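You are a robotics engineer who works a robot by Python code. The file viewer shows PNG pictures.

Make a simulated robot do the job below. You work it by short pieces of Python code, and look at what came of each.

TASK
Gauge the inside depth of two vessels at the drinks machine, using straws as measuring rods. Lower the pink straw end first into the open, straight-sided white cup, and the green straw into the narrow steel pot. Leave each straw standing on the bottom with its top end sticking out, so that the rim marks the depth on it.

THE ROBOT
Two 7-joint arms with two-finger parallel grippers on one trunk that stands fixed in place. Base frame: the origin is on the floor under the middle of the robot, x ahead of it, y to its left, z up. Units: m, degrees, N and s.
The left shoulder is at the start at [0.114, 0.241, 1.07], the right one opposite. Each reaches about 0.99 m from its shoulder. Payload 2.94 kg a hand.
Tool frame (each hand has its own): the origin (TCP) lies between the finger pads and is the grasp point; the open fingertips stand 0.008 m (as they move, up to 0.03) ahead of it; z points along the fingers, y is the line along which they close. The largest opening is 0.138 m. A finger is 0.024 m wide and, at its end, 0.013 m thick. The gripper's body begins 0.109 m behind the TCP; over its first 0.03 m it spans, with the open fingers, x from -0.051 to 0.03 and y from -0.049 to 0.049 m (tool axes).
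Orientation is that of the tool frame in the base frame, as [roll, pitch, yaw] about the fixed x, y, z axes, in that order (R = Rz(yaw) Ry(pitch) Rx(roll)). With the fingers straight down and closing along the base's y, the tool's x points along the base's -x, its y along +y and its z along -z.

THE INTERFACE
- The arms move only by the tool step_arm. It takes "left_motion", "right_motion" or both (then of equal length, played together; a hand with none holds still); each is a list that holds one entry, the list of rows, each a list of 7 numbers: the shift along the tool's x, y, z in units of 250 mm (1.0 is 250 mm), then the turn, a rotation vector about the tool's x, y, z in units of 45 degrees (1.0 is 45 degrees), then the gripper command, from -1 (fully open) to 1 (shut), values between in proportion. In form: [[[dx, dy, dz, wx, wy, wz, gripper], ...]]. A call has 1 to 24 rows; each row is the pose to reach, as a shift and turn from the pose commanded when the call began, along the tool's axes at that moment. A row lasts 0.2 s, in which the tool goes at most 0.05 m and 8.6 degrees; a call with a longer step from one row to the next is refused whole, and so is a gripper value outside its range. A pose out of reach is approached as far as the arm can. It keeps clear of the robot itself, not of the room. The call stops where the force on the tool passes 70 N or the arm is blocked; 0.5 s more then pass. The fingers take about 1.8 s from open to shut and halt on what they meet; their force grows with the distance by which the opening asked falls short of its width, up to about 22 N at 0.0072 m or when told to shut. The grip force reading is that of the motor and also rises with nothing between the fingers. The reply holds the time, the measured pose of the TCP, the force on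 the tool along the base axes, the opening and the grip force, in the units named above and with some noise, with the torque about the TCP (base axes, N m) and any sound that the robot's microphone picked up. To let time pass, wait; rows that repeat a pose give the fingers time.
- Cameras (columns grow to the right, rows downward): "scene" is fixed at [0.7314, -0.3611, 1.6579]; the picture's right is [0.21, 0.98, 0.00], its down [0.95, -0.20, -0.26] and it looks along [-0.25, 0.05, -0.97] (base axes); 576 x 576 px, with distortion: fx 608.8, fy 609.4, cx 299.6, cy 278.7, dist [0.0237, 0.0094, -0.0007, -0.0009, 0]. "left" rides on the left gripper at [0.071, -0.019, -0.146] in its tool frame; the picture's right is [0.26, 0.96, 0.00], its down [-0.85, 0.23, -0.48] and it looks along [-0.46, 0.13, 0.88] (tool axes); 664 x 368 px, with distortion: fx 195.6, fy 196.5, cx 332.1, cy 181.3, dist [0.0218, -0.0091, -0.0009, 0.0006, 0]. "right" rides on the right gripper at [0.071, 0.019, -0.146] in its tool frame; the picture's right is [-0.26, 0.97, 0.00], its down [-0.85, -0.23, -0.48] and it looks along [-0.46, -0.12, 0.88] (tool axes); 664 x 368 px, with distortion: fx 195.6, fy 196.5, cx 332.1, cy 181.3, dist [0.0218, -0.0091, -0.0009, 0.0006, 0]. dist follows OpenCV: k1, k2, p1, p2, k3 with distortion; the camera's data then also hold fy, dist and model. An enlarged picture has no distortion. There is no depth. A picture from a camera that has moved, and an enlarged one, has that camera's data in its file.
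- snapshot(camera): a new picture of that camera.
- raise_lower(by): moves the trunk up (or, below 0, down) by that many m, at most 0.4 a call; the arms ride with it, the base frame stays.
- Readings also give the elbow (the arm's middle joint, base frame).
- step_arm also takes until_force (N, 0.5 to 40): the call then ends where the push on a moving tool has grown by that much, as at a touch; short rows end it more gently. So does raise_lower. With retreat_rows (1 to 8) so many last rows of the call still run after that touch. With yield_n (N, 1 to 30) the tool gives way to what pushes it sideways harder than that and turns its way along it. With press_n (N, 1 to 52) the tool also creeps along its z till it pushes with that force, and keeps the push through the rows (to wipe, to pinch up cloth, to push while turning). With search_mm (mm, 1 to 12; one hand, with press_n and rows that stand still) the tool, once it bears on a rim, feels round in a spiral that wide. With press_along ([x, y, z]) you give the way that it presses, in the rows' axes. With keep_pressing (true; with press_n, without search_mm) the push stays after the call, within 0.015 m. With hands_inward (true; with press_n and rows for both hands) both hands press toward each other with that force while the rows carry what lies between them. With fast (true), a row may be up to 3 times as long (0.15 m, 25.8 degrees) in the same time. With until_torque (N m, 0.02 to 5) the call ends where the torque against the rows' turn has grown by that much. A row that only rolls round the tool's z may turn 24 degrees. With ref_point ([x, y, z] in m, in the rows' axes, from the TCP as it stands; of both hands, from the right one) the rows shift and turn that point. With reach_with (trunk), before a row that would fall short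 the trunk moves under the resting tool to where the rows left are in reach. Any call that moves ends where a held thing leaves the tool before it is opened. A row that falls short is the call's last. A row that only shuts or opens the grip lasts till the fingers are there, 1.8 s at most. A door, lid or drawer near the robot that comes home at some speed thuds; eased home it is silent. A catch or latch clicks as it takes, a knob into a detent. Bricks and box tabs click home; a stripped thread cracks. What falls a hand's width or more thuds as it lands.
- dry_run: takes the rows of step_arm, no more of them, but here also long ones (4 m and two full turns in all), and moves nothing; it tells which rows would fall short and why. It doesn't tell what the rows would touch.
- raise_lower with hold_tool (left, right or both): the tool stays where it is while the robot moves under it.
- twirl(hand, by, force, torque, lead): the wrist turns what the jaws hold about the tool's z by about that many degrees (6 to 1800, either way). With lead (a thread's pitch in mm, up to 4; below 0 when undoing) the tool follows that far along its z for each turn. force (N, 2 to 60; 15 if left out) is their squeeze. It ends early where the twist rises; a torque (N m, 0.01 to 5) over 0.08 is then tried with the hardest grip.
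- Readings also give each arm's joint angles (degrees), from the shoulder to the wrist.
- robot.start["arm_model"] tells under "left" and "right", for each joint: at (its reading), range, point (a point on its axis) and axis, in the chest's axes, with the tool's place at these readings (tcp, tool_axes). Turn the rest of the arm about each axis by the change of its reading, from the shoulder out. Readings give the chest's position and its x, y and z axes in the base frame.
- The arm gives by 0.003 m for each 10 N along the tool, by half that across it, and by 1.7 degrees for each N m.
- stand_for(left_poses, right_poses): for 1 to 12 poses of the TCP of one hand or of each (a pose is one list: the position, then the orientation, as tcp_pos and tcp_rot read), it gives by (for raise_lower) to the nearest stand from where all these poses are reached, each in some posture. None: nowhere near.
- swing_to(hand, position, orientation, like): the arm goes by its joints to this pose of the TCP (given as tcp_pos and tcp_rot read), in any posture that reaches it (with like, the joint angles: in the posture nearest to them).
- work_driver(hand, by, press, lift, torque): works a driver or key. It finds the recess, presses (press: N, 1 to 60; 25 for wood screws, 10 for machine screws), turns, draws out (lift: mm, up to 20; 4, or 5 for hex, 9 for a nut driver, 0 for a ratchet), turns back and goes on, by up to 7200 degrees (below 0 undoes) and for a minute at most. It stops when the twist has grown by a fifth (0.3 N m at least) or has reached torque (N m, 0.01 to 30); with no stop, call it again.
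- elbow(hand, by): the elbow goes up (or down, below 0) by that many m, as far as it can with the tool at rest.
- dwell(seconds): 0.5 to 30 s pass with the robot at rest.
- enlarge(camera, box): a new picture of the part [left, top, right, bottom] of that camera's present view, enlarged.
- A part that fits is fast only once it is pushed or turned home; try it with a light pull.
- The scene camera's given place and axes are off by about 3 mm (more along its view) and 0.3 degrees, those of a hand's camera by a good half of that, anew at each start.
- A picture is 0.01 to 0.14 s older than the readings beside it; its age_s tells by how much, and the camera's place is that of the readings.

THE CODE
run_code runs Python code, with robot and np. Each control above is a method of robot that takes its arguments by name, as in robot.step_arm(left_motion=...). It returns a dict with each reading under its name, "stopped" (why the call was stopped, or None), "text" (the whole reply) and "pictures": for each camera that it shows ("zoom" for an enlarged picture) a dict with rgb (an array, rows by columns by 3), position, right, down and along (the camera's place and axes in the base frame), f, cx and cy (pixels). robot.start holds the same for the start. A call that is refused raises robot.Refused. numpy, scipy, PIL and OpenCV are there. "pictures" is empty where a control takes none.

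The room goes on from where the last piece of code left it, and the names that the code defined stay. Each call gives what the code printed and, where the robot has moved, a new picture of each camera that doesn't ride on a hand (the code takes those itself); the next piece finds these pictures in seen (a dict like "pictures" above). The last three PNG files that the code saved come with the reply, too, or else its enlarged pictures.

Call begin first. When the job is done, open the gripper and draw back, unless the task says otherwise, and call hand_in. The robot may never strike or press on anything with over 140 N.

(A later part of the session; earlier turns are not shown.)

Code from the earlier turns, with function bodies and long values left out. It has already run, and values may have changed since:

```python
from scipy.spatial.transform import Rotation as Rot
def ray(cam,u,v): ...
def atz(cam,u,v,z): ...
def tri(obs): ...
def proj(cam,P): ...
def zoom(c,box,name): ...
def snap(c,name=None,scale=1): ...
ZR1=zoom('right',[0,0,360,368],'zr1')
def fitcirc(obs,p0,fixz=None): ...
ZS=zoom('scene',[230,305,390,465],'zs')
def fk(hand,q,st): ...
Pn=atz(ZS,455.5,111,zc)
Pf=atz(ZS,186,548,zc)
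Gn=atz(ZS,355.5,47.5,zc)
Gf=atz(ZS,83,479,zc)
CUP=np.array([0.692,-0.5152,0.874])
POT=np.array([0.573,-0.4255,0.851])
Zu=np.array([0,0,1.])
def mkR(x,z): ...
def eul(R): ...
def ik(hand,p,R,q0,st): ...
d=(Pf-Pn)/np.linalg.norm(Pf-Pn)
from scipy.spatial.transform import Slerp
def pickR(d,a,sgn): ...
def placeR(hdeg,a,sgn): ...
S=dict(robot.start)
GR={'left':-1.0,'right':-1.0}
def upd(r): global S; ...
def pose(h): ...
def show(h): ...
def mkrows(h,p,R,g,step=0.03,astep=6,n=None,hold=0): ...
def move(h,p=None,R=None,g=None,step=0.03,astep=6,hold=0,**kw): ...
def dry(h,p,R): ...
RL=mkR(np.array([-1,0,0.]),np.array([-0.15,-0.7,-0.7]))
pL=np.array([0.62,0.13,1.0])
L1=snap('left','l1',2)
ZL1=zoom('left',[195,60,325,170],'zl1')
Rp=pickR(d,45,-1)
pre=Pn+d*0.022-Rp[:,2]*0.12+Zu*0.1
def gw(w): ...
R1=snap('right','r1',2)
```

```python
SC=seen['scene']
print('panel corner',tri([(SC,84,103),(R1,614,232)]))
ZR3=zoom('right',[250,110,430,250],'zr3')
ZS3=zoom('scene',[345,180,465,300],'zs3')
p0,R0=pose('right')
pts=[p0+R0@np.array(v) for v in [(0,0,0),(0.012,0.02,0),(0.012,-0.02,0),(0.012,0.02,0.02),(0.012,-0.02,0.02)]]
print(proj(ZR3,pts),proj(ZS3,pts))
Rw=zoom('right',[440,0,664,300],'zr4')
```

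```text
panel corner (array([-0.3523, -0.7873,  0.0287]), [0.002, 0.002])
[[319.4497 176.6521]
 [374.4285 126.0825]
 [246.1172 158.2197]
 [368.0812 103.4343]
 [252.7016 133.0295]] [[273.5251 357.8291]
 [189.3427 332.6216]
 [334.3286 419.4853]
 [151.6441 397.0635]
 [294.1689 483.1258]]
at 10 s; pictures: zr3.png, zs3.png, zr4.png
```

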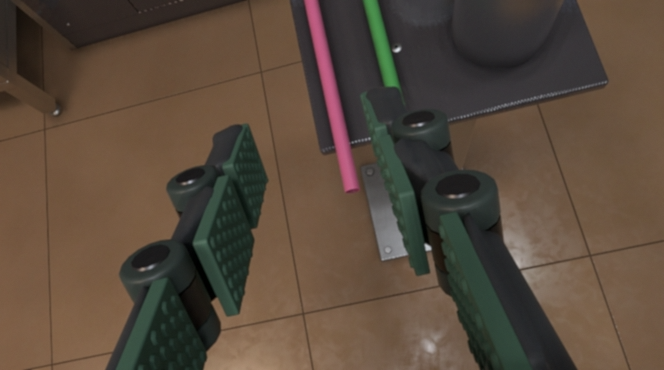

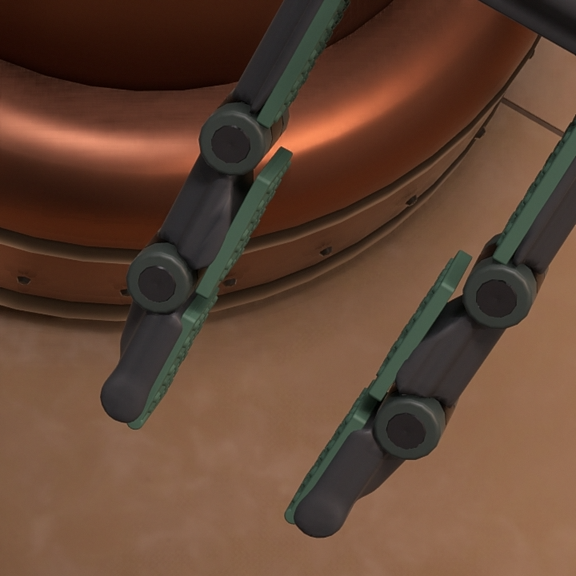

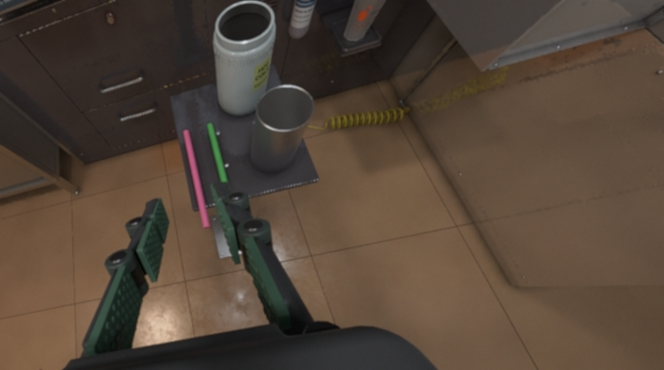

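```python
for o in ([(ZR3,247,125),(ZS3,287,515)],[(ZR3,363,92),(ZS3,140,425)],[(ZR3,222,175),(ZS3,372,393)]):
    P,e=tri(o);print(R0.T@(P-p0),e)
print('panel edge',atz(R1,520,80,0.03))
print('pink near',tri([(ZS,455.5,111),(ZL1,470,177),(ZR3,351,188)]))
Pn=np.array([0.5983,-0.244,0.7375]);Pf=np.array([0.7484,-0.3914,0.7375])
gp=Pn+d*0.011+Zu*0.005
move('right',gp-Rp[:,2]*0.06,Rp,step=0.025,hold=2)
ZR4=zoom('right',[250,80,430,250],'zr4')
ZS4=zoom('scene',[290,270,410,390],'zs4')
ZL4=zoom('left',[220,50,330,160],'zl4')
p0,R0=pose('right')
print(proj(ZR4,[Pn,p0]),proj(ZS4,[Pn,p0]),proj(ZL4,[Pn,p0]))
```

```text
[ 0.0125 -0.0227  0.0281] [0.0001, 0.0001]
[0.0138 0.0191 0.0273] [0.0002, 0.0002]
[ 0.014  -0.0246 -0.0121] [0.0006, 0.0006]
panel edge [ 0.2692 -1.3681  0.03  ]
pink near (array([ 0.5995, -0.2442,  0.7391]), [0.0013, 0.0012, 0.0022])
right t 11.8 p [0.5768, -0.2201, 0.783] r [179.8, -45.2, -44.0] F [-1.2, -0.2, -0.2] w 0.0402 gf 0.0 q [109.7, 52.3, -116.0, 137.1, 54.7, -95.7, -22.5] el [0.4472, -0.3948, 1.1554] stop None
[[324.7592 175.1496]
 [316.1427 209.2209]] [[319.398  316.3499]
 [392.8418 207.1654]] [[418.9752 209.4295]
 [398.0024 176.571 ]]
at 12 s; pictures: scene, zr4.png, zs4.png, zl4.png
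```

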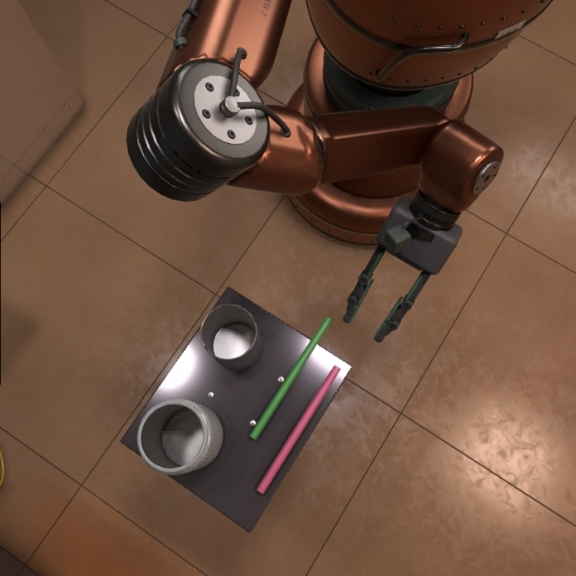

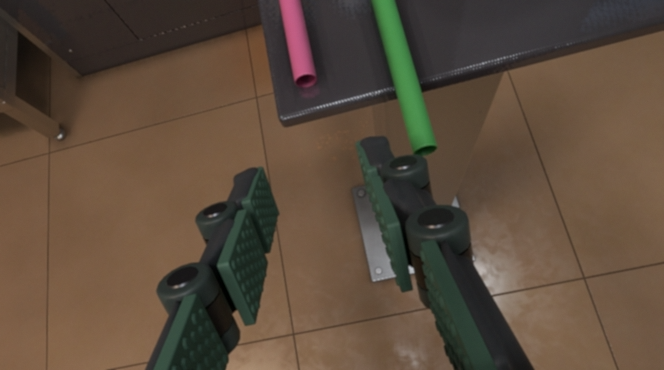

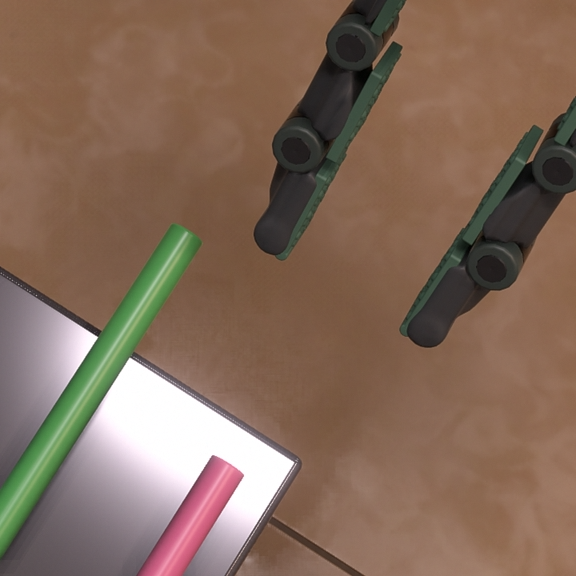

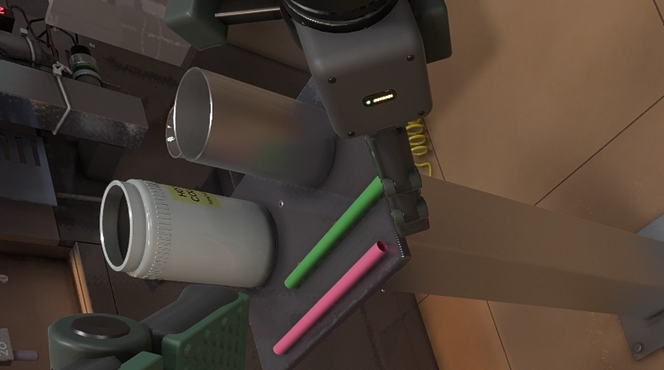

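```python
print(S['text'])
upd(robot.dwell(seconds=2));print(S['text'])
ZS5=zoom('scene',[230,335,400,505],'zs5')
ZL5=zoom('left',[220,70,330,180],'zl5')
ZR5=zoom('right',[220,0,460,160],'zr5')
print(proj(ZS5,[Gf,CUP,POT]))
```

```text
time: 11.8
left_tcp_pos: [0.6168, 0.1306, 0.9994]
left_tcp_rot: [-134.8, -5.8, 173.9]
left_wrist_force: [-0.6, 0.2, -0.1]
left_mean force: [0.11, 0.03, -0.16]
left_torque: [-0.01, 0.0, 0.03]
left_width: 0.138
left_grasp_force: 0.1
left_joint angles: [73.2, 60.3, -25.7, 99.7, 120.9, -90.6, 57.1]
left_elbow: [0.393, 0.4931, 1.0241]
right_tcp_pos: [0.5768, -0.2201, 0.783]
right_tcp_rot: [179.8, -45.2, -44.0]
right_wrist_force: [-1.2, -0.2, -0.2]
right_mean force: [0.68, 0.55, -0.27]
right_torque: [0.04, 0.01, 0.04]
right_width: 0.0402
right_grasp_force: 0.0
right_joint angles: [109.7, 52.3, -116.0, 137.1, 54.7, -95.7, -22.5]
right_elbow: [0.4472, -0.3948, 1.1554]
right joints allow a turn about the tool's z of: [210.0, -160.0]
trunk travel left (down, up): [-0.225, 0.509]
chest position: [0.0702, 0.0001, 1.0512]
chest axes: [[0.9809, 0.0, -0.1944], [0.0, 1.0, -0.0001], [0.1944, 0.0001, 0.9809]]
time: 13.8
left_tcp_pos: [0.617, 0.1305, 0.9991]
left_tcp_rot: [-134.8, -5.8, 173.9]
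left_wrist_force: [0.4, -0.9, -0.4]
left_mean force: [-0.13, -0.11, -0.02]
left_torque: [0.0, -0.01, 0.04]
left_width: 0.138
left_grasp_force: 0.0
left_joint angles: [73.2, 60.3, -25.8, 99.7, 120.9, -90.6, 57.1]
left_elbow: [0.393, 0.4931, 1.0241]
right_tcp_pos: [0.5767, -0.22, 0.7828]
right_tcp_rot: [179.8, -45.2, -44.0]
right_wrist_force: [0.4, -0.2, -0.3]
right_mean force: [-0.04, 0.04, 0.08]
right_torque: [0.0, 0.02, 0.0]
right_width: 0.0402
right_grasp_force: 0.1
right_joint angles: [109.7, 52.4, -116.0, 137.1, 54.6, -95.6, -22.6]
right_elbow: [0.4472, -0.3948, 1.1554]
trunk travel left (down, up): [-0.221, 0.513]
chest position: [0.0703, 0.0001, 1.0511]
chest axes: [[0.9809, 0.0, -0.1945], [0.0, 1.0, -0.0001], [0.1945, 0.0001, 0.9809]]
[[  77.8392  349.828 ]
 [-196.4076  340.7009]
 [  -6.827   -11.3289]]
at 14 s; pictures: scene, zs5.png, zl5.png, zr5.png
```

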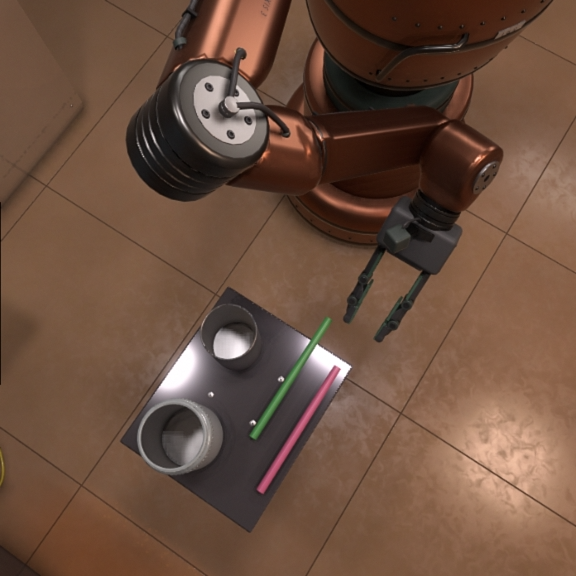

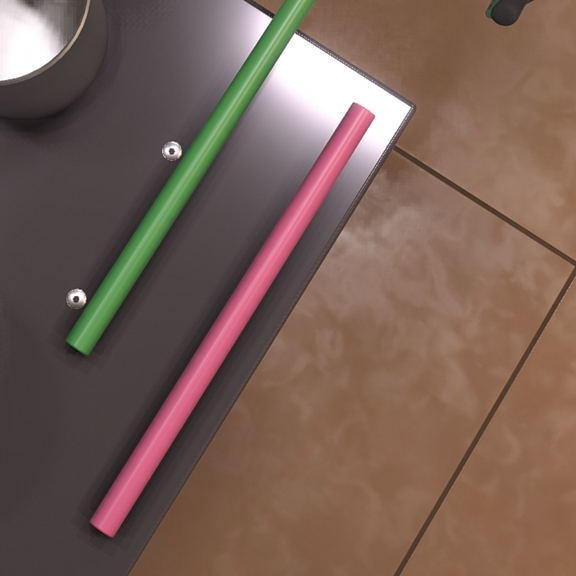

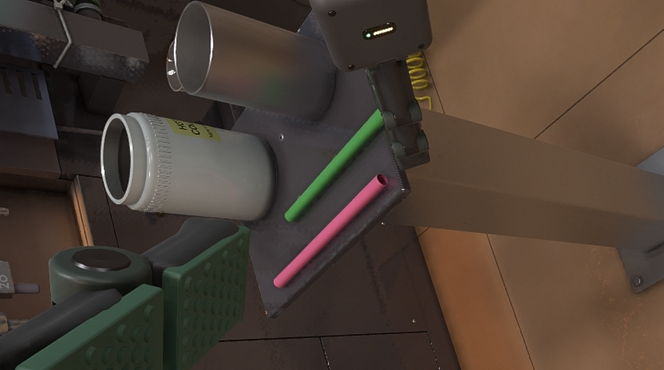

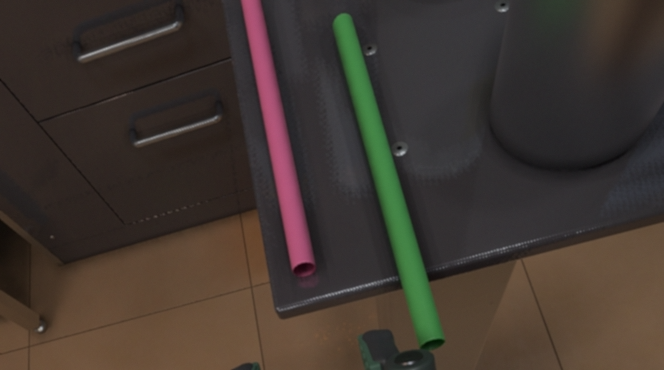

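```python
print(tri([(ZS5,364.5,108),(ZL5,382,180),(ZR5,304,270)]),tri([(ZS5,101.5,530),(ZL5,278,284)]))
print('green',tri([(ZS,355.5,47.5),(ZL1,454,128),(ZR5,432,345)]),tri([(ZS5,77,349),(ZL5,289,217),(ZR5,343,19)]))
print('corner',tri([(ZS5,415,106),(ZL5,408,189),(ZR5,277,310)]))
print('screws',tri([(ZS5,171.5,151),(ZR5,401,149)]),tri([(ZS5,76,299),(ZR5,370,50)]))
Pn=atz(ZS5,364.5,108,0.7375);Pf=atz(ZS5,101.5,530,0.7375);d=(Pf-Pn)/np.linalg.norm(Pf-Pn)
print(Pn,Pf,np.linalg.norm(Pf-Pn),np.degrees(np.arctan2(d[1],d[0])))
st=S
for a in (10,):
    sgn=-1
    R=pickR(d,a,sgn)
    q,e=ik('right',Pn+d*0.02+Zu*0.022,R,np.array(S['right_joint angles']),st);print('pick',a,sgn,q.round(),round(e,2),fk('right',q,st)[2][3])
    q1,e=ik('right',Pn+d*0.025+Zu*0.25,R,q,st);print('  lift',q1.round(),round(e,2))
    for h in (0,20,30,45,60):
        R2=placeR(h,a,sgn)
        qq=q1
        sl=Slerp([0,1],Rot.from_matrix([R,R2]));es=[]
        for t in np.linspace(0,1,8):
            qq,e=ik('right',(Pn+d*0.025+Zu*0.25)*(1-t)+t*(CUP*[1,1,0]+Zu*1.09),sl(t).as_matrix(),qq,st);es.append(e)
        q3,e3=ik('right',CUP*[1,1,0]+Zu*0.92,R2,qq,st)
        print('    h',h,round(np.degrees(Rot.from_matrix(R2@R.T).magnitude())),qq.round(),round(max(es),2),q3.round(),round(e3,2),fk('right',q3,st)[2][3])
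```

```text
(array([ 0.6382, -0.2829,  0.7378]), [0.0005, 0.0013, 0.001]) (array([ 0.7882, -0.4308,  0.7382]), [0.0004, 0.0004])
green (array([ 0.5631, -0.2794,  0.7368]), [0.0008, 0.0013, 0.0006]) (array([ 0.7126, -0.4279,  0.7393]), [0.001, 0.001, 0.0018])
corner (array([ 0.6408, -0.2599,  0.7274]), [0.0005, 0.0012, 0.0015])
screws (array([ 0.6372, -0.371 ,  0.7311]), [0.0009, 0.0009]) (array([ 0.6916, -0.4245,  0.731 ]), [0.0006, 0.0006])
[ 0.6378 -0.2827  0.7375] [ 0.7879 -0.431   0.7375] 0.21097147599253915 -44.6509757691342
pick 10 -1 [ 101.   71. -100.  113.   84.  -69.  -71.] 0.0 [ 0.379  -0.4982  1.1405]
  lift [120.  75. -91. 106. 104. -89. -81.] 0.0
    h 0 149 [ 125.  119. -125.  117.   -3.  -18.  104.] 0.0 [  95.  107. -119.  107.  -58.  -31.  162.] 0.0 [ 0.1618 -0.6029  1.1563]
    h 20 136 [108. 118. -95. 111. 142. -11. -37.] 0.0 [  85.  109. -105.  114.   93.   25.    2.] 0.0 [ 0.1518 -0.6037  1.1582]
    h 30 129 [ 137.  115. -122.   96.  164.  -29.  -63.] 0.0 [ 150.  121. -147.  104.  164.  -20.  -74.] 5.15 [ 0.0996 -0.6101  1.1196]
    h 45 120 [ 29.  99.  -5.  78. 164. -54. -66.] 0.0 [ 17.  78.   7.  81. 145. -54. -70.] 0.0 [ 0.1669 -0.6095  0.973 ]
    h 60 112 [ 55.  88. -19.  59. 156. -80. -68.] 0.0 [ 37.  74.  -4.  60. 145. -79. -77.] 0.0 [ 0.2403 -0.5887  0.9742]
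at 14 s; pictures: none, as the robot has not moved
```

```python
p0,R0=pose('right')
Rm=pickR(d,10,-1)
move('right',np.array([0.61,-0.255,0.92]),Rm)
Rp=pickR(d,10,1)
for ang in (90,180):
    Rt=Rm@Rot.from_euler('z',ang,degrees=True).as_matrix()
    dry('right',None,Rt)
    move('right',None,Rt,astep=8,g=gw(0.03))
print(np.degrees(Rot.from_matrix(pose('right')[1].T@Rp).magnitude()))
R6=snap('right','r6',2)
```

```text
right t 15.7 p [0.611, -0.2539, 0.9211] r [-179.7, -9.5, -44.6] F [0.4, -0.3, 1.2] w 0.0402 gf 0.1 q [120.8, 74.9, -98.1, 119.5, 102.0, -80.3, -69.7] el [0.3444, -0.4908, 1.2286] stop None
every row is in reach
right t 18.7 p [0.6098, -0.2574, 0.9204] r [-169.8, -0.2, -134.9] F [0.2, 0.1, 0.3] w 0.0299 gf 0.0 q [126.0, 74.4, -103.6, 119.9, 103.0, -78.5, 20.6] el [0.3403, -0.4846, 1.242] stop None
every row is in reach
right t 21.7 p [0.6101, -0.2551, 0.9204] r [180.0, 10.2, 135.3] F [-0.6, -0.6, -0.5] w 0.0299 gf 0.0 q [129.2, 73.5, -108.6, 119.8, 103.9, -75.4, 110.0] el [0.3406, -0.4803, 1.2574] stop None
0.20592079247034945
at 22 s; pictures: scene, r6.png
```

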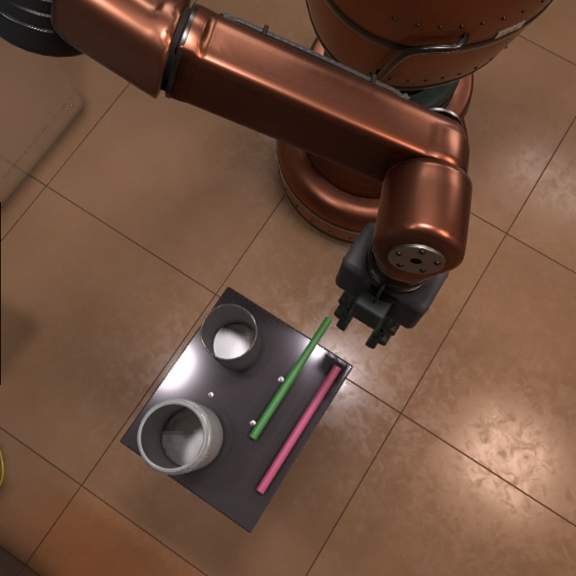

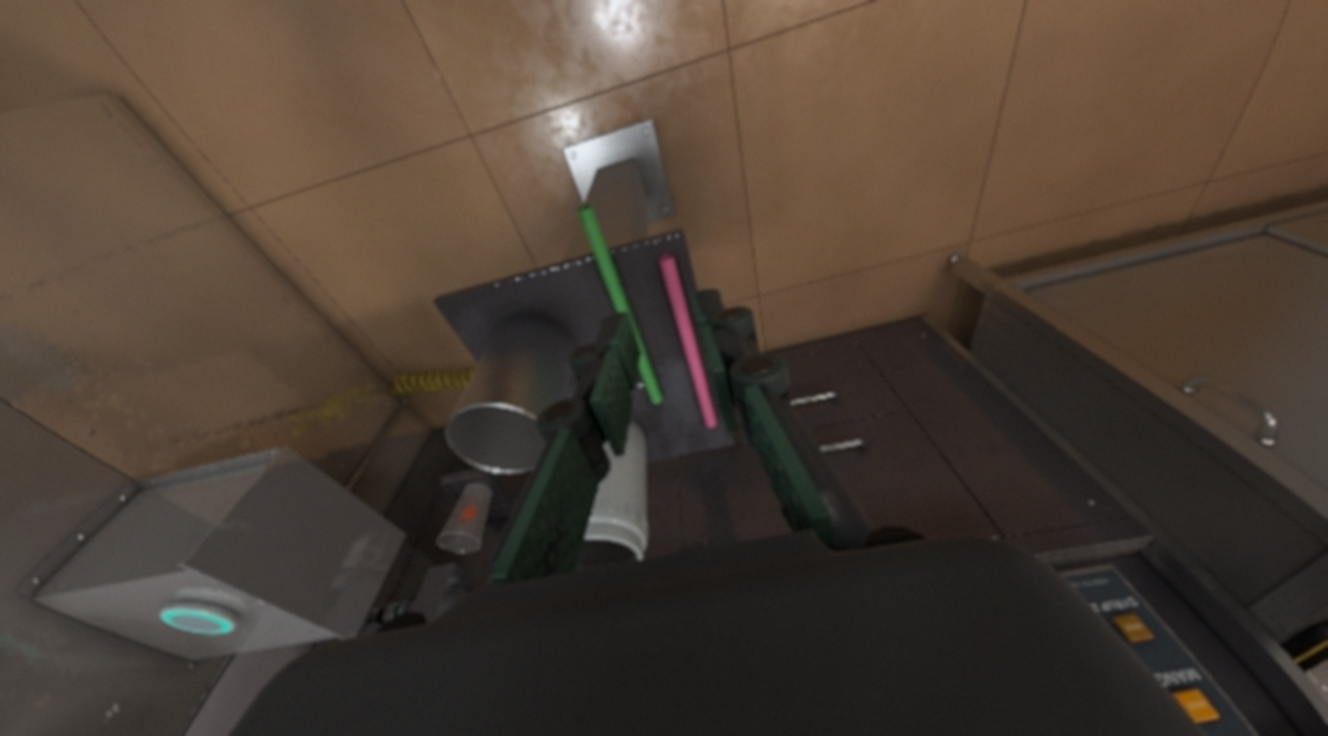

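```python
gp=Pn+d*0.017;gp[2]=0.764
move('right',gp-Rp[:,2]*0.035,Rp,step=0.02,hold=2)
move('right',gp-Rp[:,2]*0.035,Rp,hold=2)
ZR6=zoom('right',[250,100,430,250],'zr6')
ZS6=zoom('scene',[280,310,400,430],'zs6')
ZL6=zoom('left',[230,80,320,160],'zl6')
p0,R0=pose('right')
print(proj(ZR6,[Pn,Pn+d*0.022,Pf,p0]),proj(ZS6,[Pn,p0]),proj(ZL6,[Pn,p0]))
```

```text
right t 23.6 p [0.6472, -0.2916, 0.7997] r [179.8, 9.7, 135.6] F [-0.3, -0.8, 0.6] w 0.0299 gf 0.0 q [115.5, 70.1, -113.6, 114.4, 91.7, -63.6, 108.4] el [0.3718, -0.4781, 1.2045] stop None
right t 24.5 p [0.6441, -0.2895, 0.7961] r [-179.8, 10.0, 135.3] F [-0.6, -0.7, -0.4] w 0.0299 gf 0.0 q [115.5, 69.7, -113.7, 114.7, 91.4, -63.9, 109.6] el [0.3739, -0.478, 1.202] stop None
[[301.6769  86.1519]
 [315.2127 130.3916]
 [386.6525 363.8817]
 [312.3483 186.9648]] [[276.3009 271.9013]
 [270.593  274.4177]] [[402.4759 199.3107]
 [316.2998 193.9501]]
at 24 s; pictures: scene, zr6.png, zs6.png, zl6.png
```

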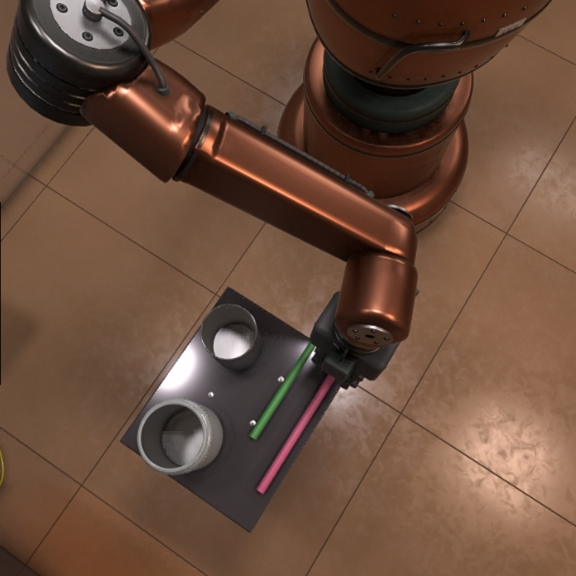

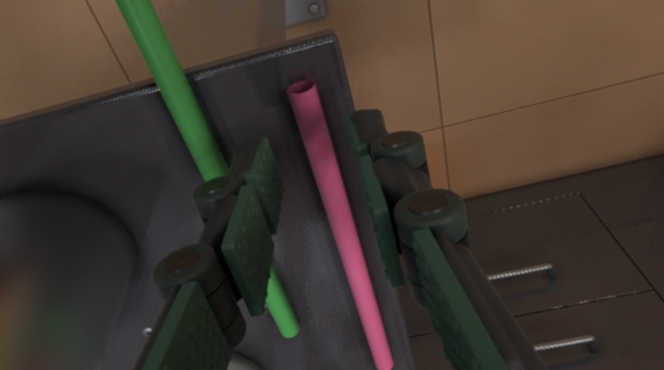

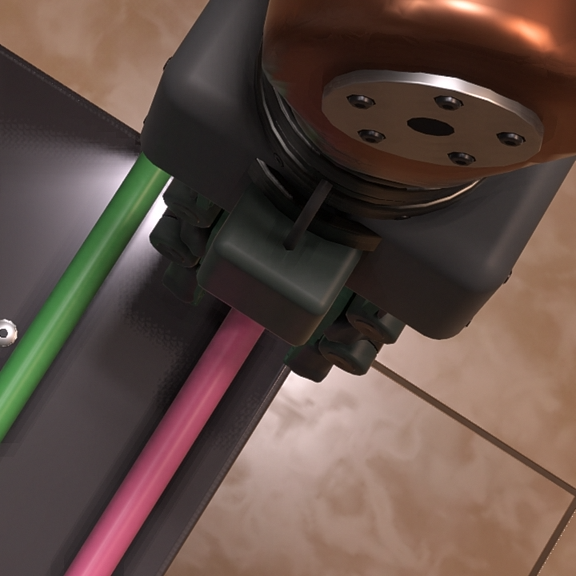

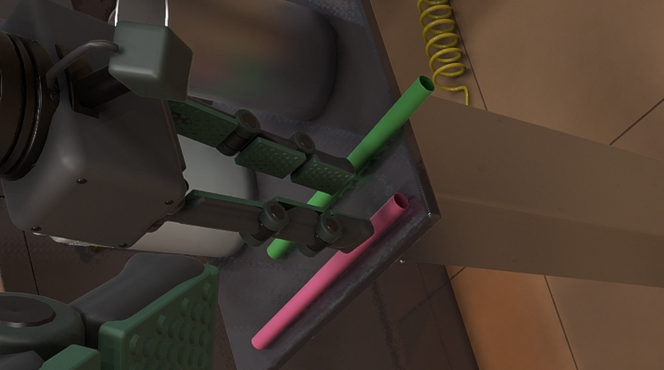

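```python
move('right',gp+Zu*0.008,Rp,step=0.008,hold=2,until_force=4)
t=gp.copy();t[2]=0.758
move('right',t,Rp,step=0.001,until_force=2.5)
print(S['text'])
ZR7=zoom('right',[270,110,410,220],'zr7')
ZL7=zoom('left',[260,95,320,150],'zl7')
```

```text
right t 26.0 p [0.6489, -0.2942, 0.774] r [-179.8, 10.0, 135.3] F [0.7, 0.6, -1.1] w 0.0299 gf 0.1 q [112.7, 68.6, -114.1, 113.2, 89.4, -62.1, 109.8] el [0.3821, -0.4777, 1.1924] stop None
right t 29.1 p [0.6487, -0.2946, 0.7639] r [179.6, 10.1, 135.1] F [-1.0, -0.1, 0.7] w 0.0304 gf 0.6 q [111.6, 68.5, -114.2, 113.2, 87.8, -61.0, 110.4] el [0.384, -0.4796, 1.1836] stop stopped in row 13 (right hand): the force on the tool changed by as much as was asked; the commanded pose now lies on the row's line, as far along as the tool got
time: 29.1
left_tcp_pos: [0.6169, 0.1304, 0.999]
left_tcp_rot: [-134.8, -5.8, 173.9]
left_wrist_force: [-0.7, 0.2, -0.2]
left_torque: [-0.02, 0.03, -0.03]
left_width: 0.138
left_grasp_force: 0.0
left_joint angles: [72.7, 60.1, -26.0, 99.6, 120.6, -90.4, 56.7]
left_elbow: [0.3878, 0.496, 1.0251]
right_tcp_pos: [0.6487, -0.2946, 0.7639]
right_tcp_rot: [179.6, 10.1, 135.1]
right_wrist_force: [-1.0, -0.1, 0.7]
right_torque: [-0.01, 0.04, -0.04]
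right_width: 0.0304
right_grasp_force: 0.6
right_joint angles: [111.6, 68.5, -114.2, 113.2, 87.8, -61.0, 110.4]
right_elbow: [0.384, -0.4796, 1.1836]
right joints allow a turn about the tool's z of: [60.0, -280.0]
trunk travel left (down, up): [-0.225, 0.509]
chest position: [0.069, 0.0001, 1.054]
chest axes: [[0.9817, 0.0, -0.1903], [0.0, 1.0, 0.0], [0.1903, 0.0, 0.9817]]
stopped in row 13 (right hand): the force on the tool changed by as much as was asked; the commanded pose now lies on the row's line, as far along as the tool got
at 29 s; pictures: scene, zr7.png, zl7.png
```

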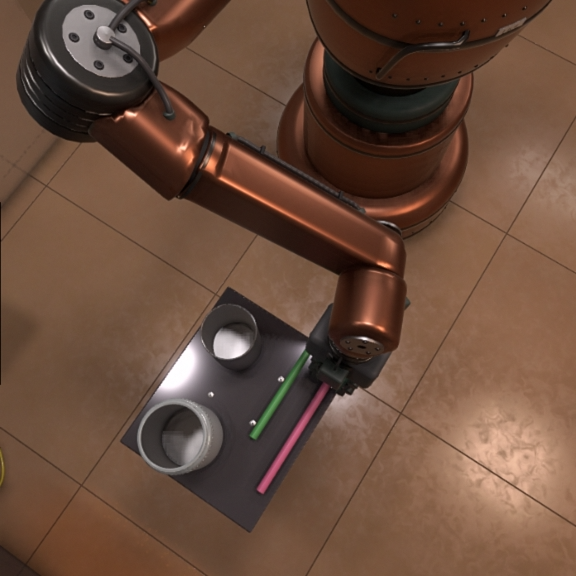

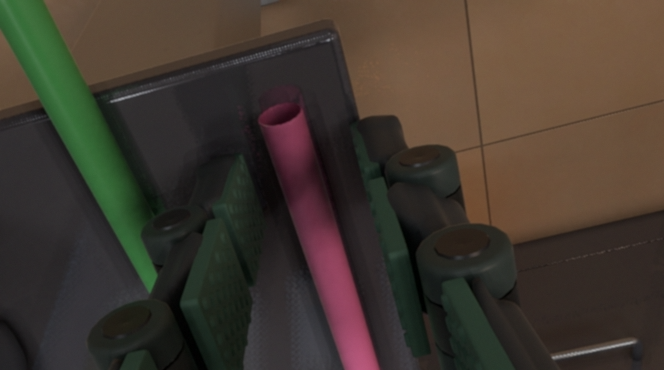

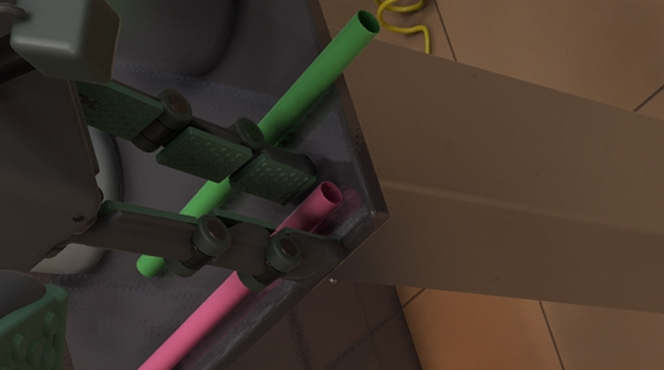

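```python
def rel(h,dp,g=None,n=1,hold=0,**kw):
    if g is not None:GR[h]=g
    p0,R0=pose(h);v=R0.T@np.array(dp,float)/0.25
    rows=[[*map(float,v*t),0,0,0,float(GR[h])] for t in np.arange(1,n+1)/n]
    r=upd(robot.step_arm(**{h+'_motion':[rows+[rows[-1]]*hold]},**kw));show(h);return r
def grip(h,w0,w1,n=5,hold=3):
    rows=[[0,0,0,0,0,0,float(gw(w))] for w in np.linspace(w0,w1,n+1)[1:]]
    GR[h]=gw(w1);r=upd(robot.step_arm(**{h+'_motion':[rows+[rows[-1]]*hold]}));show(h);print(S.get(h+'_mean force'));return r
rel('right',[0.0005,0.0005,0.0015],hold=2)
grip('right',0.03,0.0075,n=5)
ZR7=zoom('right',[270,110,410,220],'zr7')
ZL7=zoom('left',[260,95,320,150],'zl7')
```

```text
right t 30.2 p [0.6508, -0.2947, 0.7657] r [179.6, 10.1, 135.1] F [-0.1, 0.4, 0.0] w 0.0301 gf 0.0 q [111.6, 68.6, -114.1, 113.3, 87.8, -61.0, 110.4] el [0.3814, -0.4778, 1.1843] stop None
right t 32.3 p [0.6511, -0.2945, 0.766] r [179.6, 10.2, 135.2] F [-0.1, 0.6, 1.3] w 0.012 gf 12.4 q [111.6, 68.5, -114.0, 113.1, 88.0, -61.1, 110.3] el [0.3814, -0.4778, 1.1843] stop None
[0.05, 0.13, 0.16]
at 32 s; pictures: scene, zr7.png, zl7.png
```

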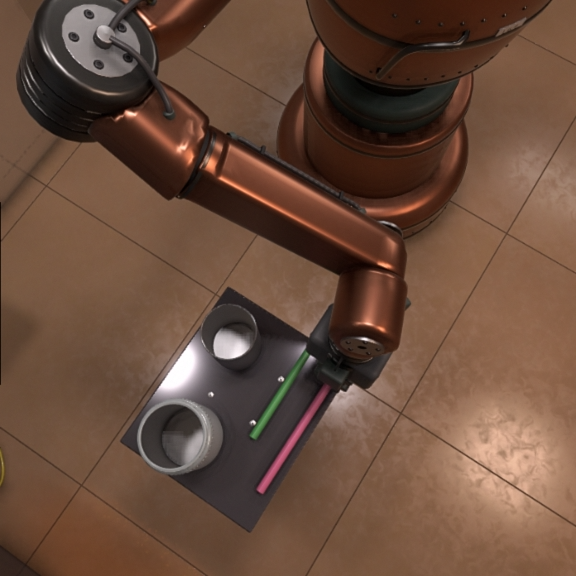

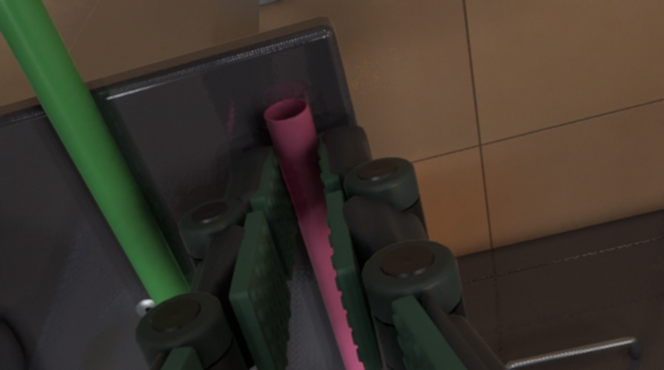

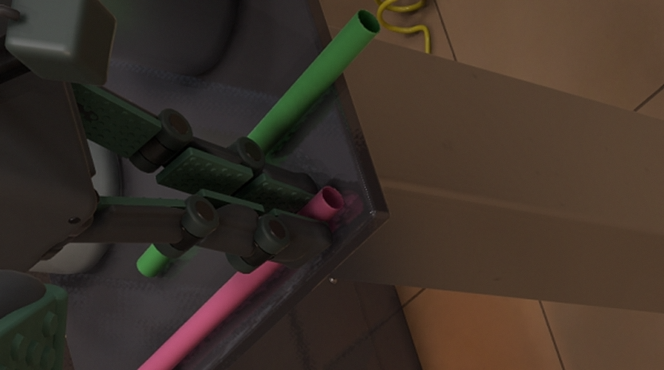

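```python
pg,Rg=pose('right')
top_t=Rg.T@(Pn-pg);tip_t=Rg.T@(Pf-pg);print(top_t,tip_t)
rel('right',[0,0,0.04],n=6,hold=2)
ZS8=zoom('scene',[230,335,400,505],'zs8')
ZL8=zoom('left',[220,70,330,180],'zl8')
ZR8=zoom('right',[250,110,450,290],'zr8')
def ends():
    p0,R0=pose('right');return [p0+R0@top_t,p0+R0@tip_t]
print(proj(ZS8,ends()),proj(ZL8,ends()),proj(ZR8,ends()))
```

```text
[ 0.0225 -0.0012  0.0249] [-0.1851 -0.0009  0.0623]
right t 34.2 p [0.6512, -0.2942, 0.8076] r [179.6, 10.2, 135.2] F [-0.4, -0.6, 0.4] w 0.012 gf 11.9 q [114.8, 70.6, -111.8, 113.8, 91.8, -65.1, 108.1] el [0.3727, -0.4834, 1.1994] stop None
[[371.0982  96.6031]
 [ 95.7718 538.3991]] [[343.6956 171.9396]
 [241.8371 282.8386]] [[278.9873  64.7862]
 [359.8439 313.8484]]
at 34 s; pictures: scene, zs8.png, zl8.png, zr8.png
```

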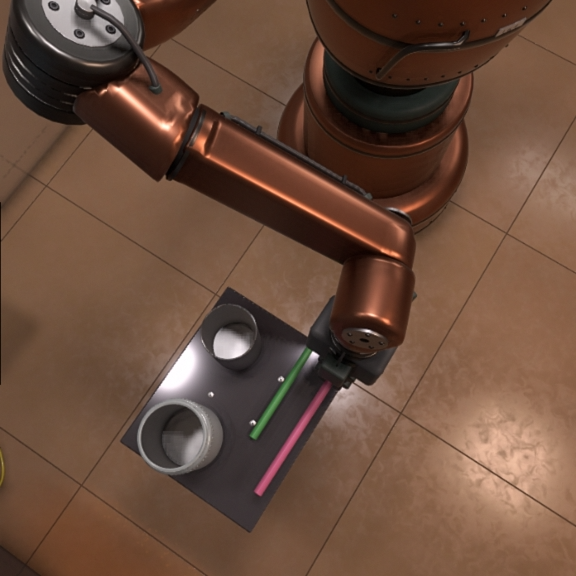

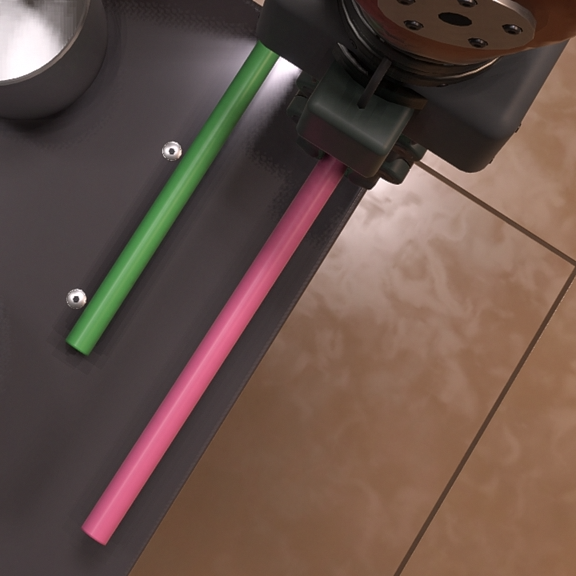

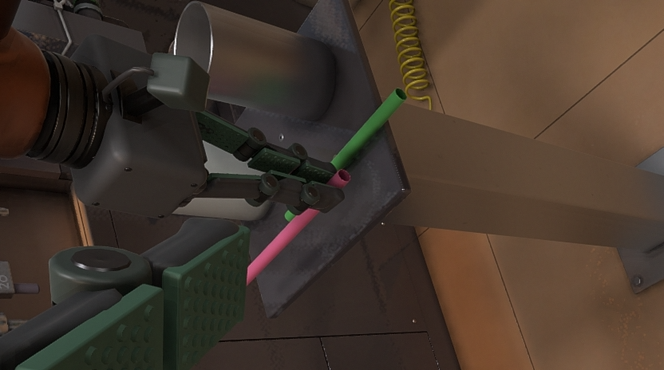

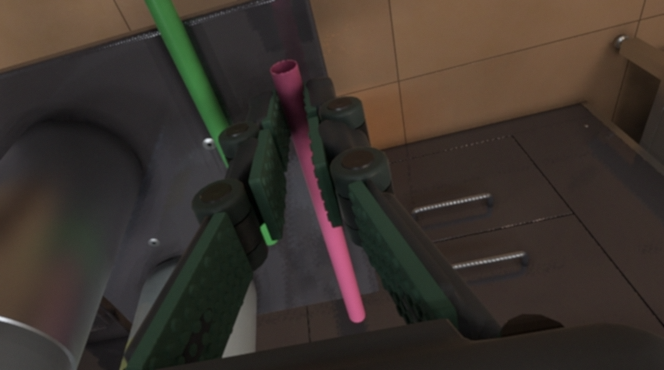

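```python
p0,R0=pose('right')
move('right',np.array([0.66,-0.31,1.06]),R0,step=0.025)
for h in (30,45,60):
    print(h);dry('right',np.array([0.675,-0.53,1.13]),placeR(h,10,1))
```

```text
right t 37.1 p [0.6587, -0.3103, 1.0591] r [179.6, 10.1, 135.2] F [-0.3, 0.4, -0.1] w 0.012 gf 12.4 q [134.4, 73.6, -102.4, 99.0, 112.4, -90.6, 92.3] el [0.3242, -0.4714, 1.2787] stop None
30
every row is in reach
45
every row is in reach
60
every row is in reach
at 37 s; pictures: scene
```

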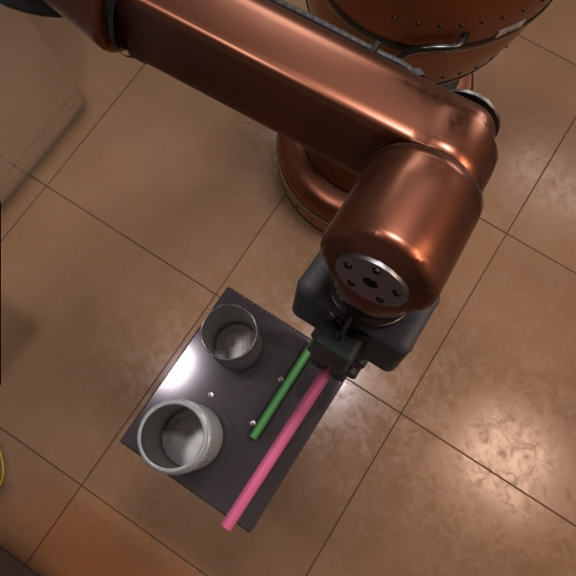

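```python
pA=np.array([0.675,-0.53,1.13])
for h in (45,):
    RA=placeR(h,10,1)
    rows=mkrows('right',pA,RA,GR['right'],n=18)
    for z in (1.09,1.05,1.01,0.97,0.93,0.90):
        rows+=mkrows('right',np.array([0.69,-0.517,z]),placeR(h,15,1),GR['right'],n=1)
    print(robot.dry_run(right_motion=[rows])['text'])
move('right',pA,RA,astep=5.2)
print(ends())
R9=snap('right','r9',2)
L9=snap('left','l9',2)
```

```text
every row is in reach
right t 42.9 p [0.6768, -0.5306, 1.1292] r [-179.3, -79.7, 44.6] F [0.3, 0.6, 0.4] w 0.012 gf 12.5 q [28.3, 102.1, -2.5, 75.2, 165.0, -58.3, 116.5] el [0.1618, -0.6084, 1.1329] stop None
[array([ 0.696 , -0.5095,  1.1469]), array([ 0.6957, -0.5097,  0.936 ])]
at 43 s; pictures: scene, r9.png, l9.png
```

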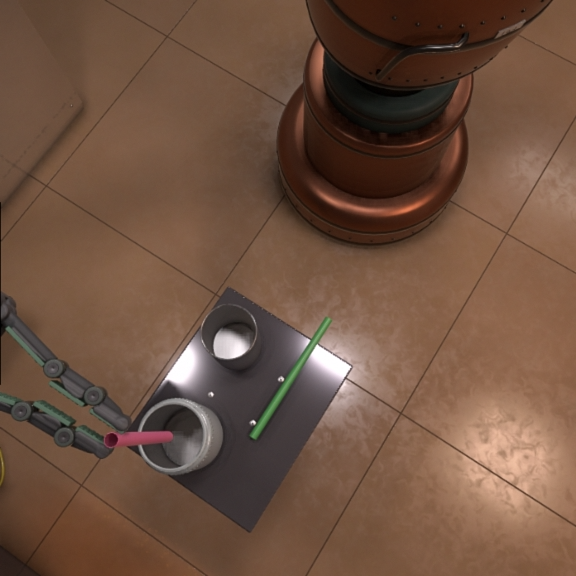

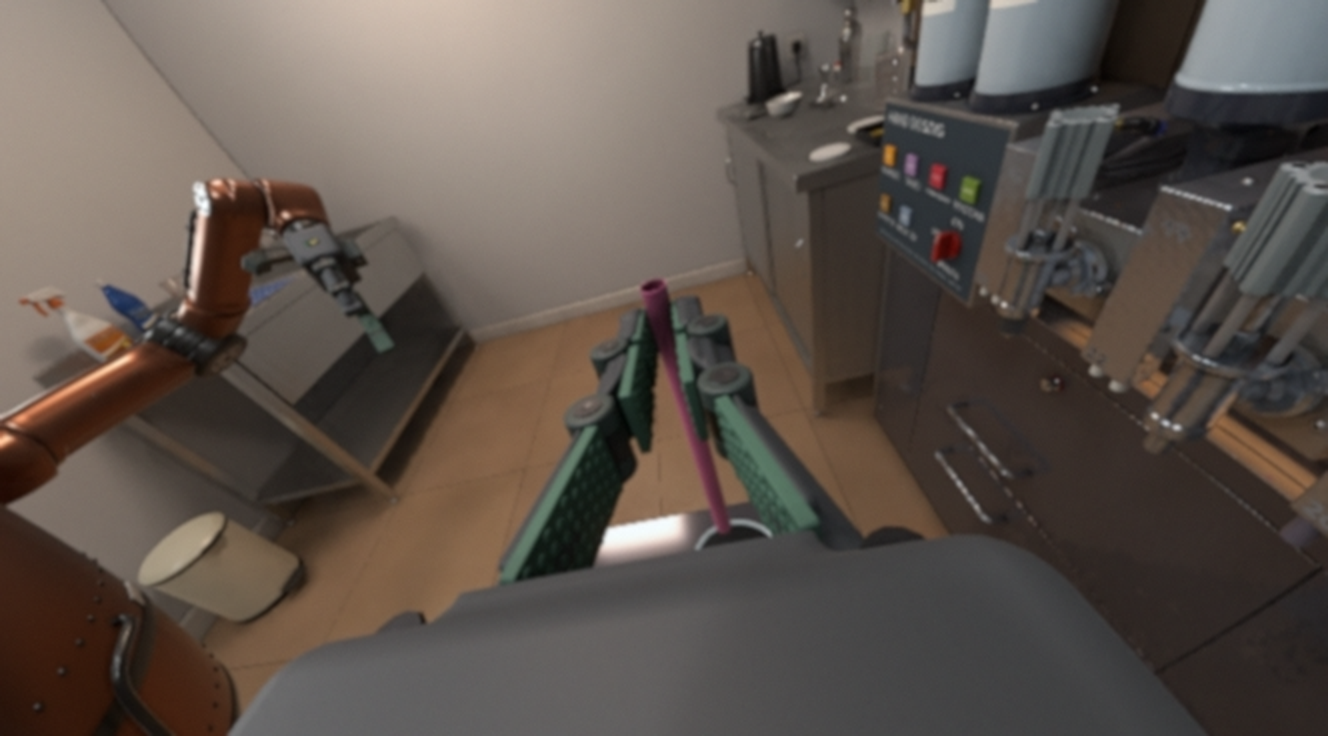

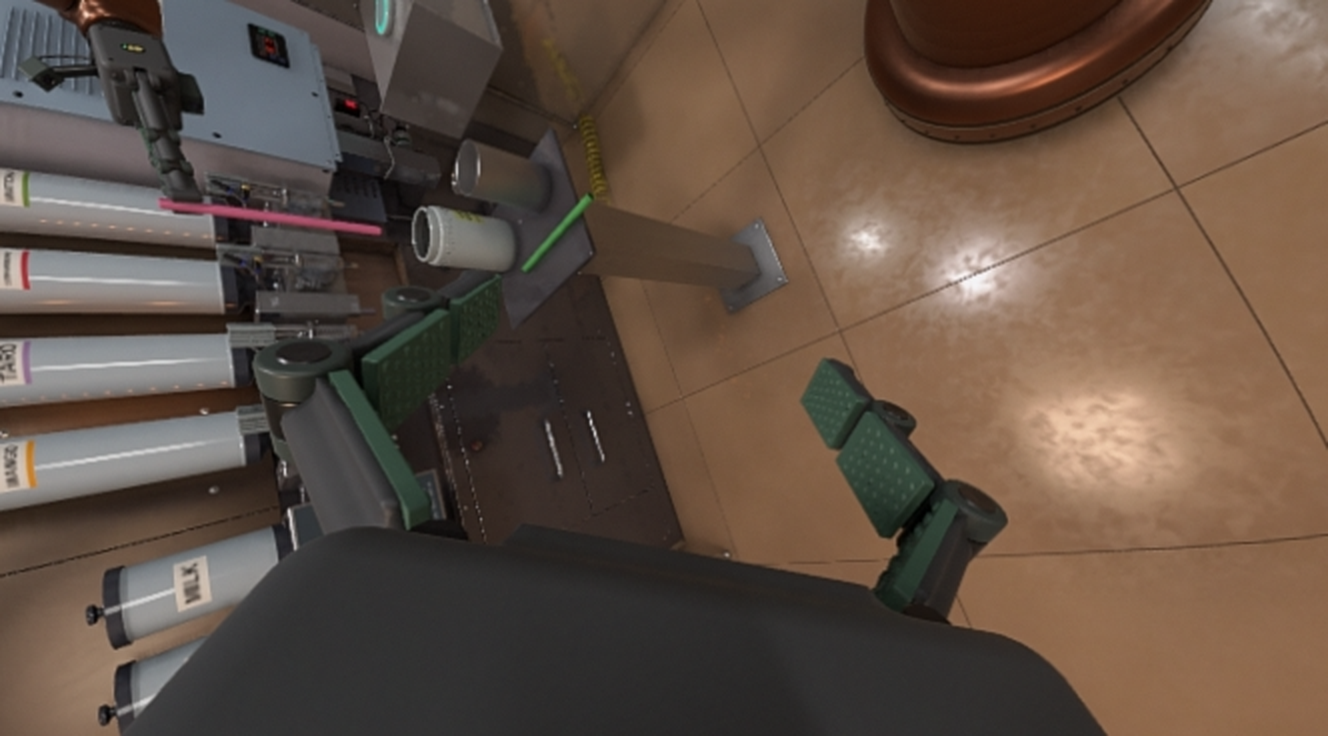

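```python
ZS9=zoom('scene',[90,370,230,510],'zs9')
ZL9=zoom('left',[70,60,270,170],'zl9')
ZR9=zoom('right',[250,110,450,290],'zr9')
print(proj(ZS9,ends()+[CUP]),proj(ZL9,ends()+[CUP]),proj(ZR9,ends()))
```

```text
[[ 86.8597 273.3547]
 [312.3957 277.9128]
 [335.6954 270.7976]] [[ 26.7796 134.8604]
 [398.5468 185.9649]
 [471.3398 191.3696]] [[276.8127  67.3216]
 [358.2076 313.8888]]
at 43 s; pictures: zs9.png, zl9.png, zr9.png
```

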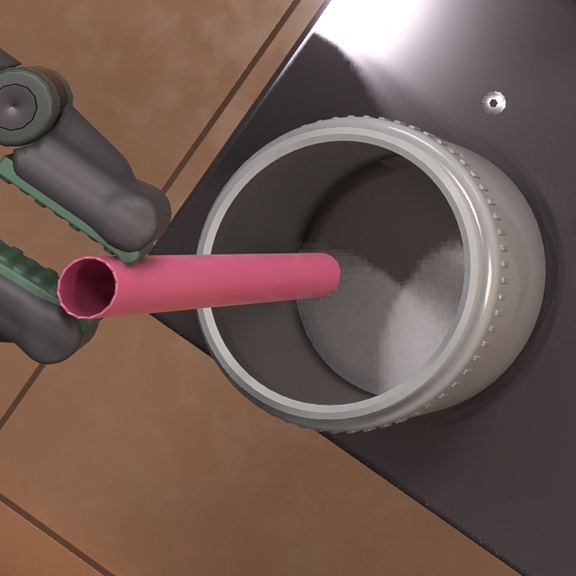

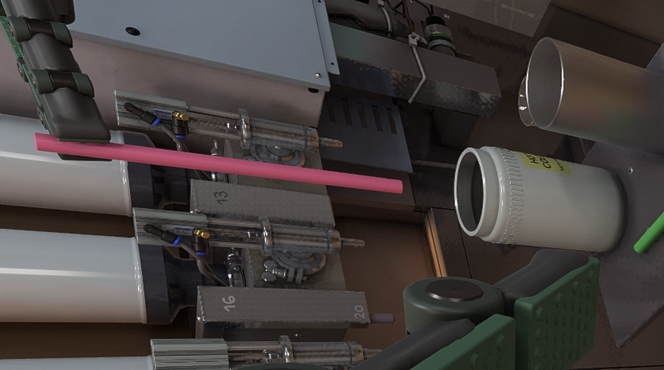

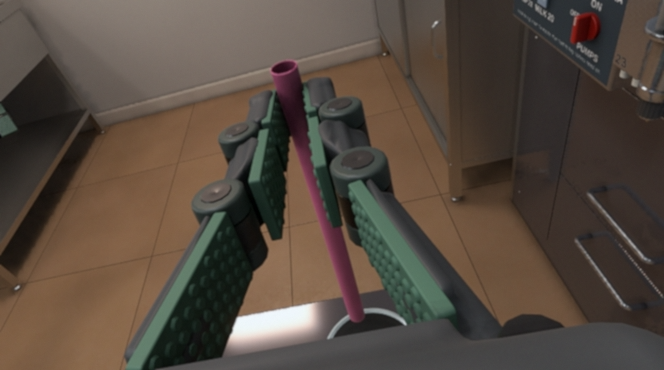

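```python
T,e1=tri([(ZS9,87,289),(ZL9,36,141),(ZR9,286,68)]);B,e2=tri([(ZS9,319,275),(ZL9,402,187),(ZR9,358,316)])
print(T,e1,B,e2,np.linalg.norm(T-B),ends())
print('cup',tri([(ZS9,335,272),(ZL9,469,192)]))
p0,R0=pose('right');top_t=R0.T@(T-p0);tip_t=R0.T@(B-p0);print(top_t,tip_t)
def strawpose(tip,hdeg,lean):
    # tool pose that puts the straw tip at 'tip', top leaning by 'lean' degrees toward heading hdeg
    h=np.array([np.cos(np.radians(hdeg)),np.sin(np.radians(hdeg)),0]);l=np.radians(lean)
    up=Zu*np.cos(l)+h*np.sin(l);fw=h*np.cos(l)-Zu*np.sin(l)
    u=(top_t-tip_t)/np.linalg.norm(top_t-tip_t)
    A=mkR(np.array([0,0,1.]),u);Bm=mkR(fw,up);R=Bm@A.T
    return np.array(tip)-R@tip_t,R
hv=np.array([np.cos(np.radians(45)),np.sin(np.radians(45)),0])
c=CUP*[1,1,0]
p,R=strawpose(c+Zu*0.90+hv*0.003,45,5);print(p,eul(R))
move('right',p,R,step=0.015,astep=3,hold=2);print(ends())
p,R=strawpose(c+Zu*0.82+hv*0.005,45,5)
move('right',p,R,step=0.015,hold=2,until_force=3);print(ends())
ZS9=zoom('scene',[110,380,230,500],'zs9')
ZL9=zoom('left',[130,70,290,160],'zl9')
```

```text
[ 0.6994 -0.5107  1.144 ] [0.0005, 0.0006, 0.0007] [ 0.6954 -0.5087  0.9332] [0.0005, 0.0006, 0.0005] 0.2108710826694734 [array([ 0.696 , -0.5095,  1.1469]), array([ 0.6957, -0.5097,  0.936 ])]
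cup (array([ 0.6926, -0.515 ,  0.8761]), [0.0002, 0.0002])
[0.0199 0.002  0.0269] [-0.1878 -0.0017  0.0632]
[ 0.6839 -0.5209  1.0977] [176.1703 -75.0396  48.9637]
right t 44.1 p [0.6841, -0.5192, 1.0978] r [176.3, -75.2, 48.6] F [-0.2, 0.1, 0.0] w 0.012 gf 12.5 q [26.3, 99.0, 1.0, 79.5, 155.2, -56.4, 120.9] el [0.1612, -0.6117, 1.1167] stop None
[array([ 0.7073, -0.4985,  1.1102]), array([ 0.6946, -0.5109,  0.9001])]
right t 48.2 p [0.6859, -0.5192, 1.0181] r [176.2, -75.2, 49.0] F [0.4, -0.3, -0.4] w 0.012 gf 12.2 q [19.3, 85.5, 12.4, 83.8, 140.2, -57.3, 123.7] el [0.1661, -0.6163, 1.0259] stop None
[array([ 0.709 , -0.4984,  1.0305]), array([ 0.6964, -0.5109,  0.8204])]
at 48 s; pictures: scene, zs9.png, zl9.png
```

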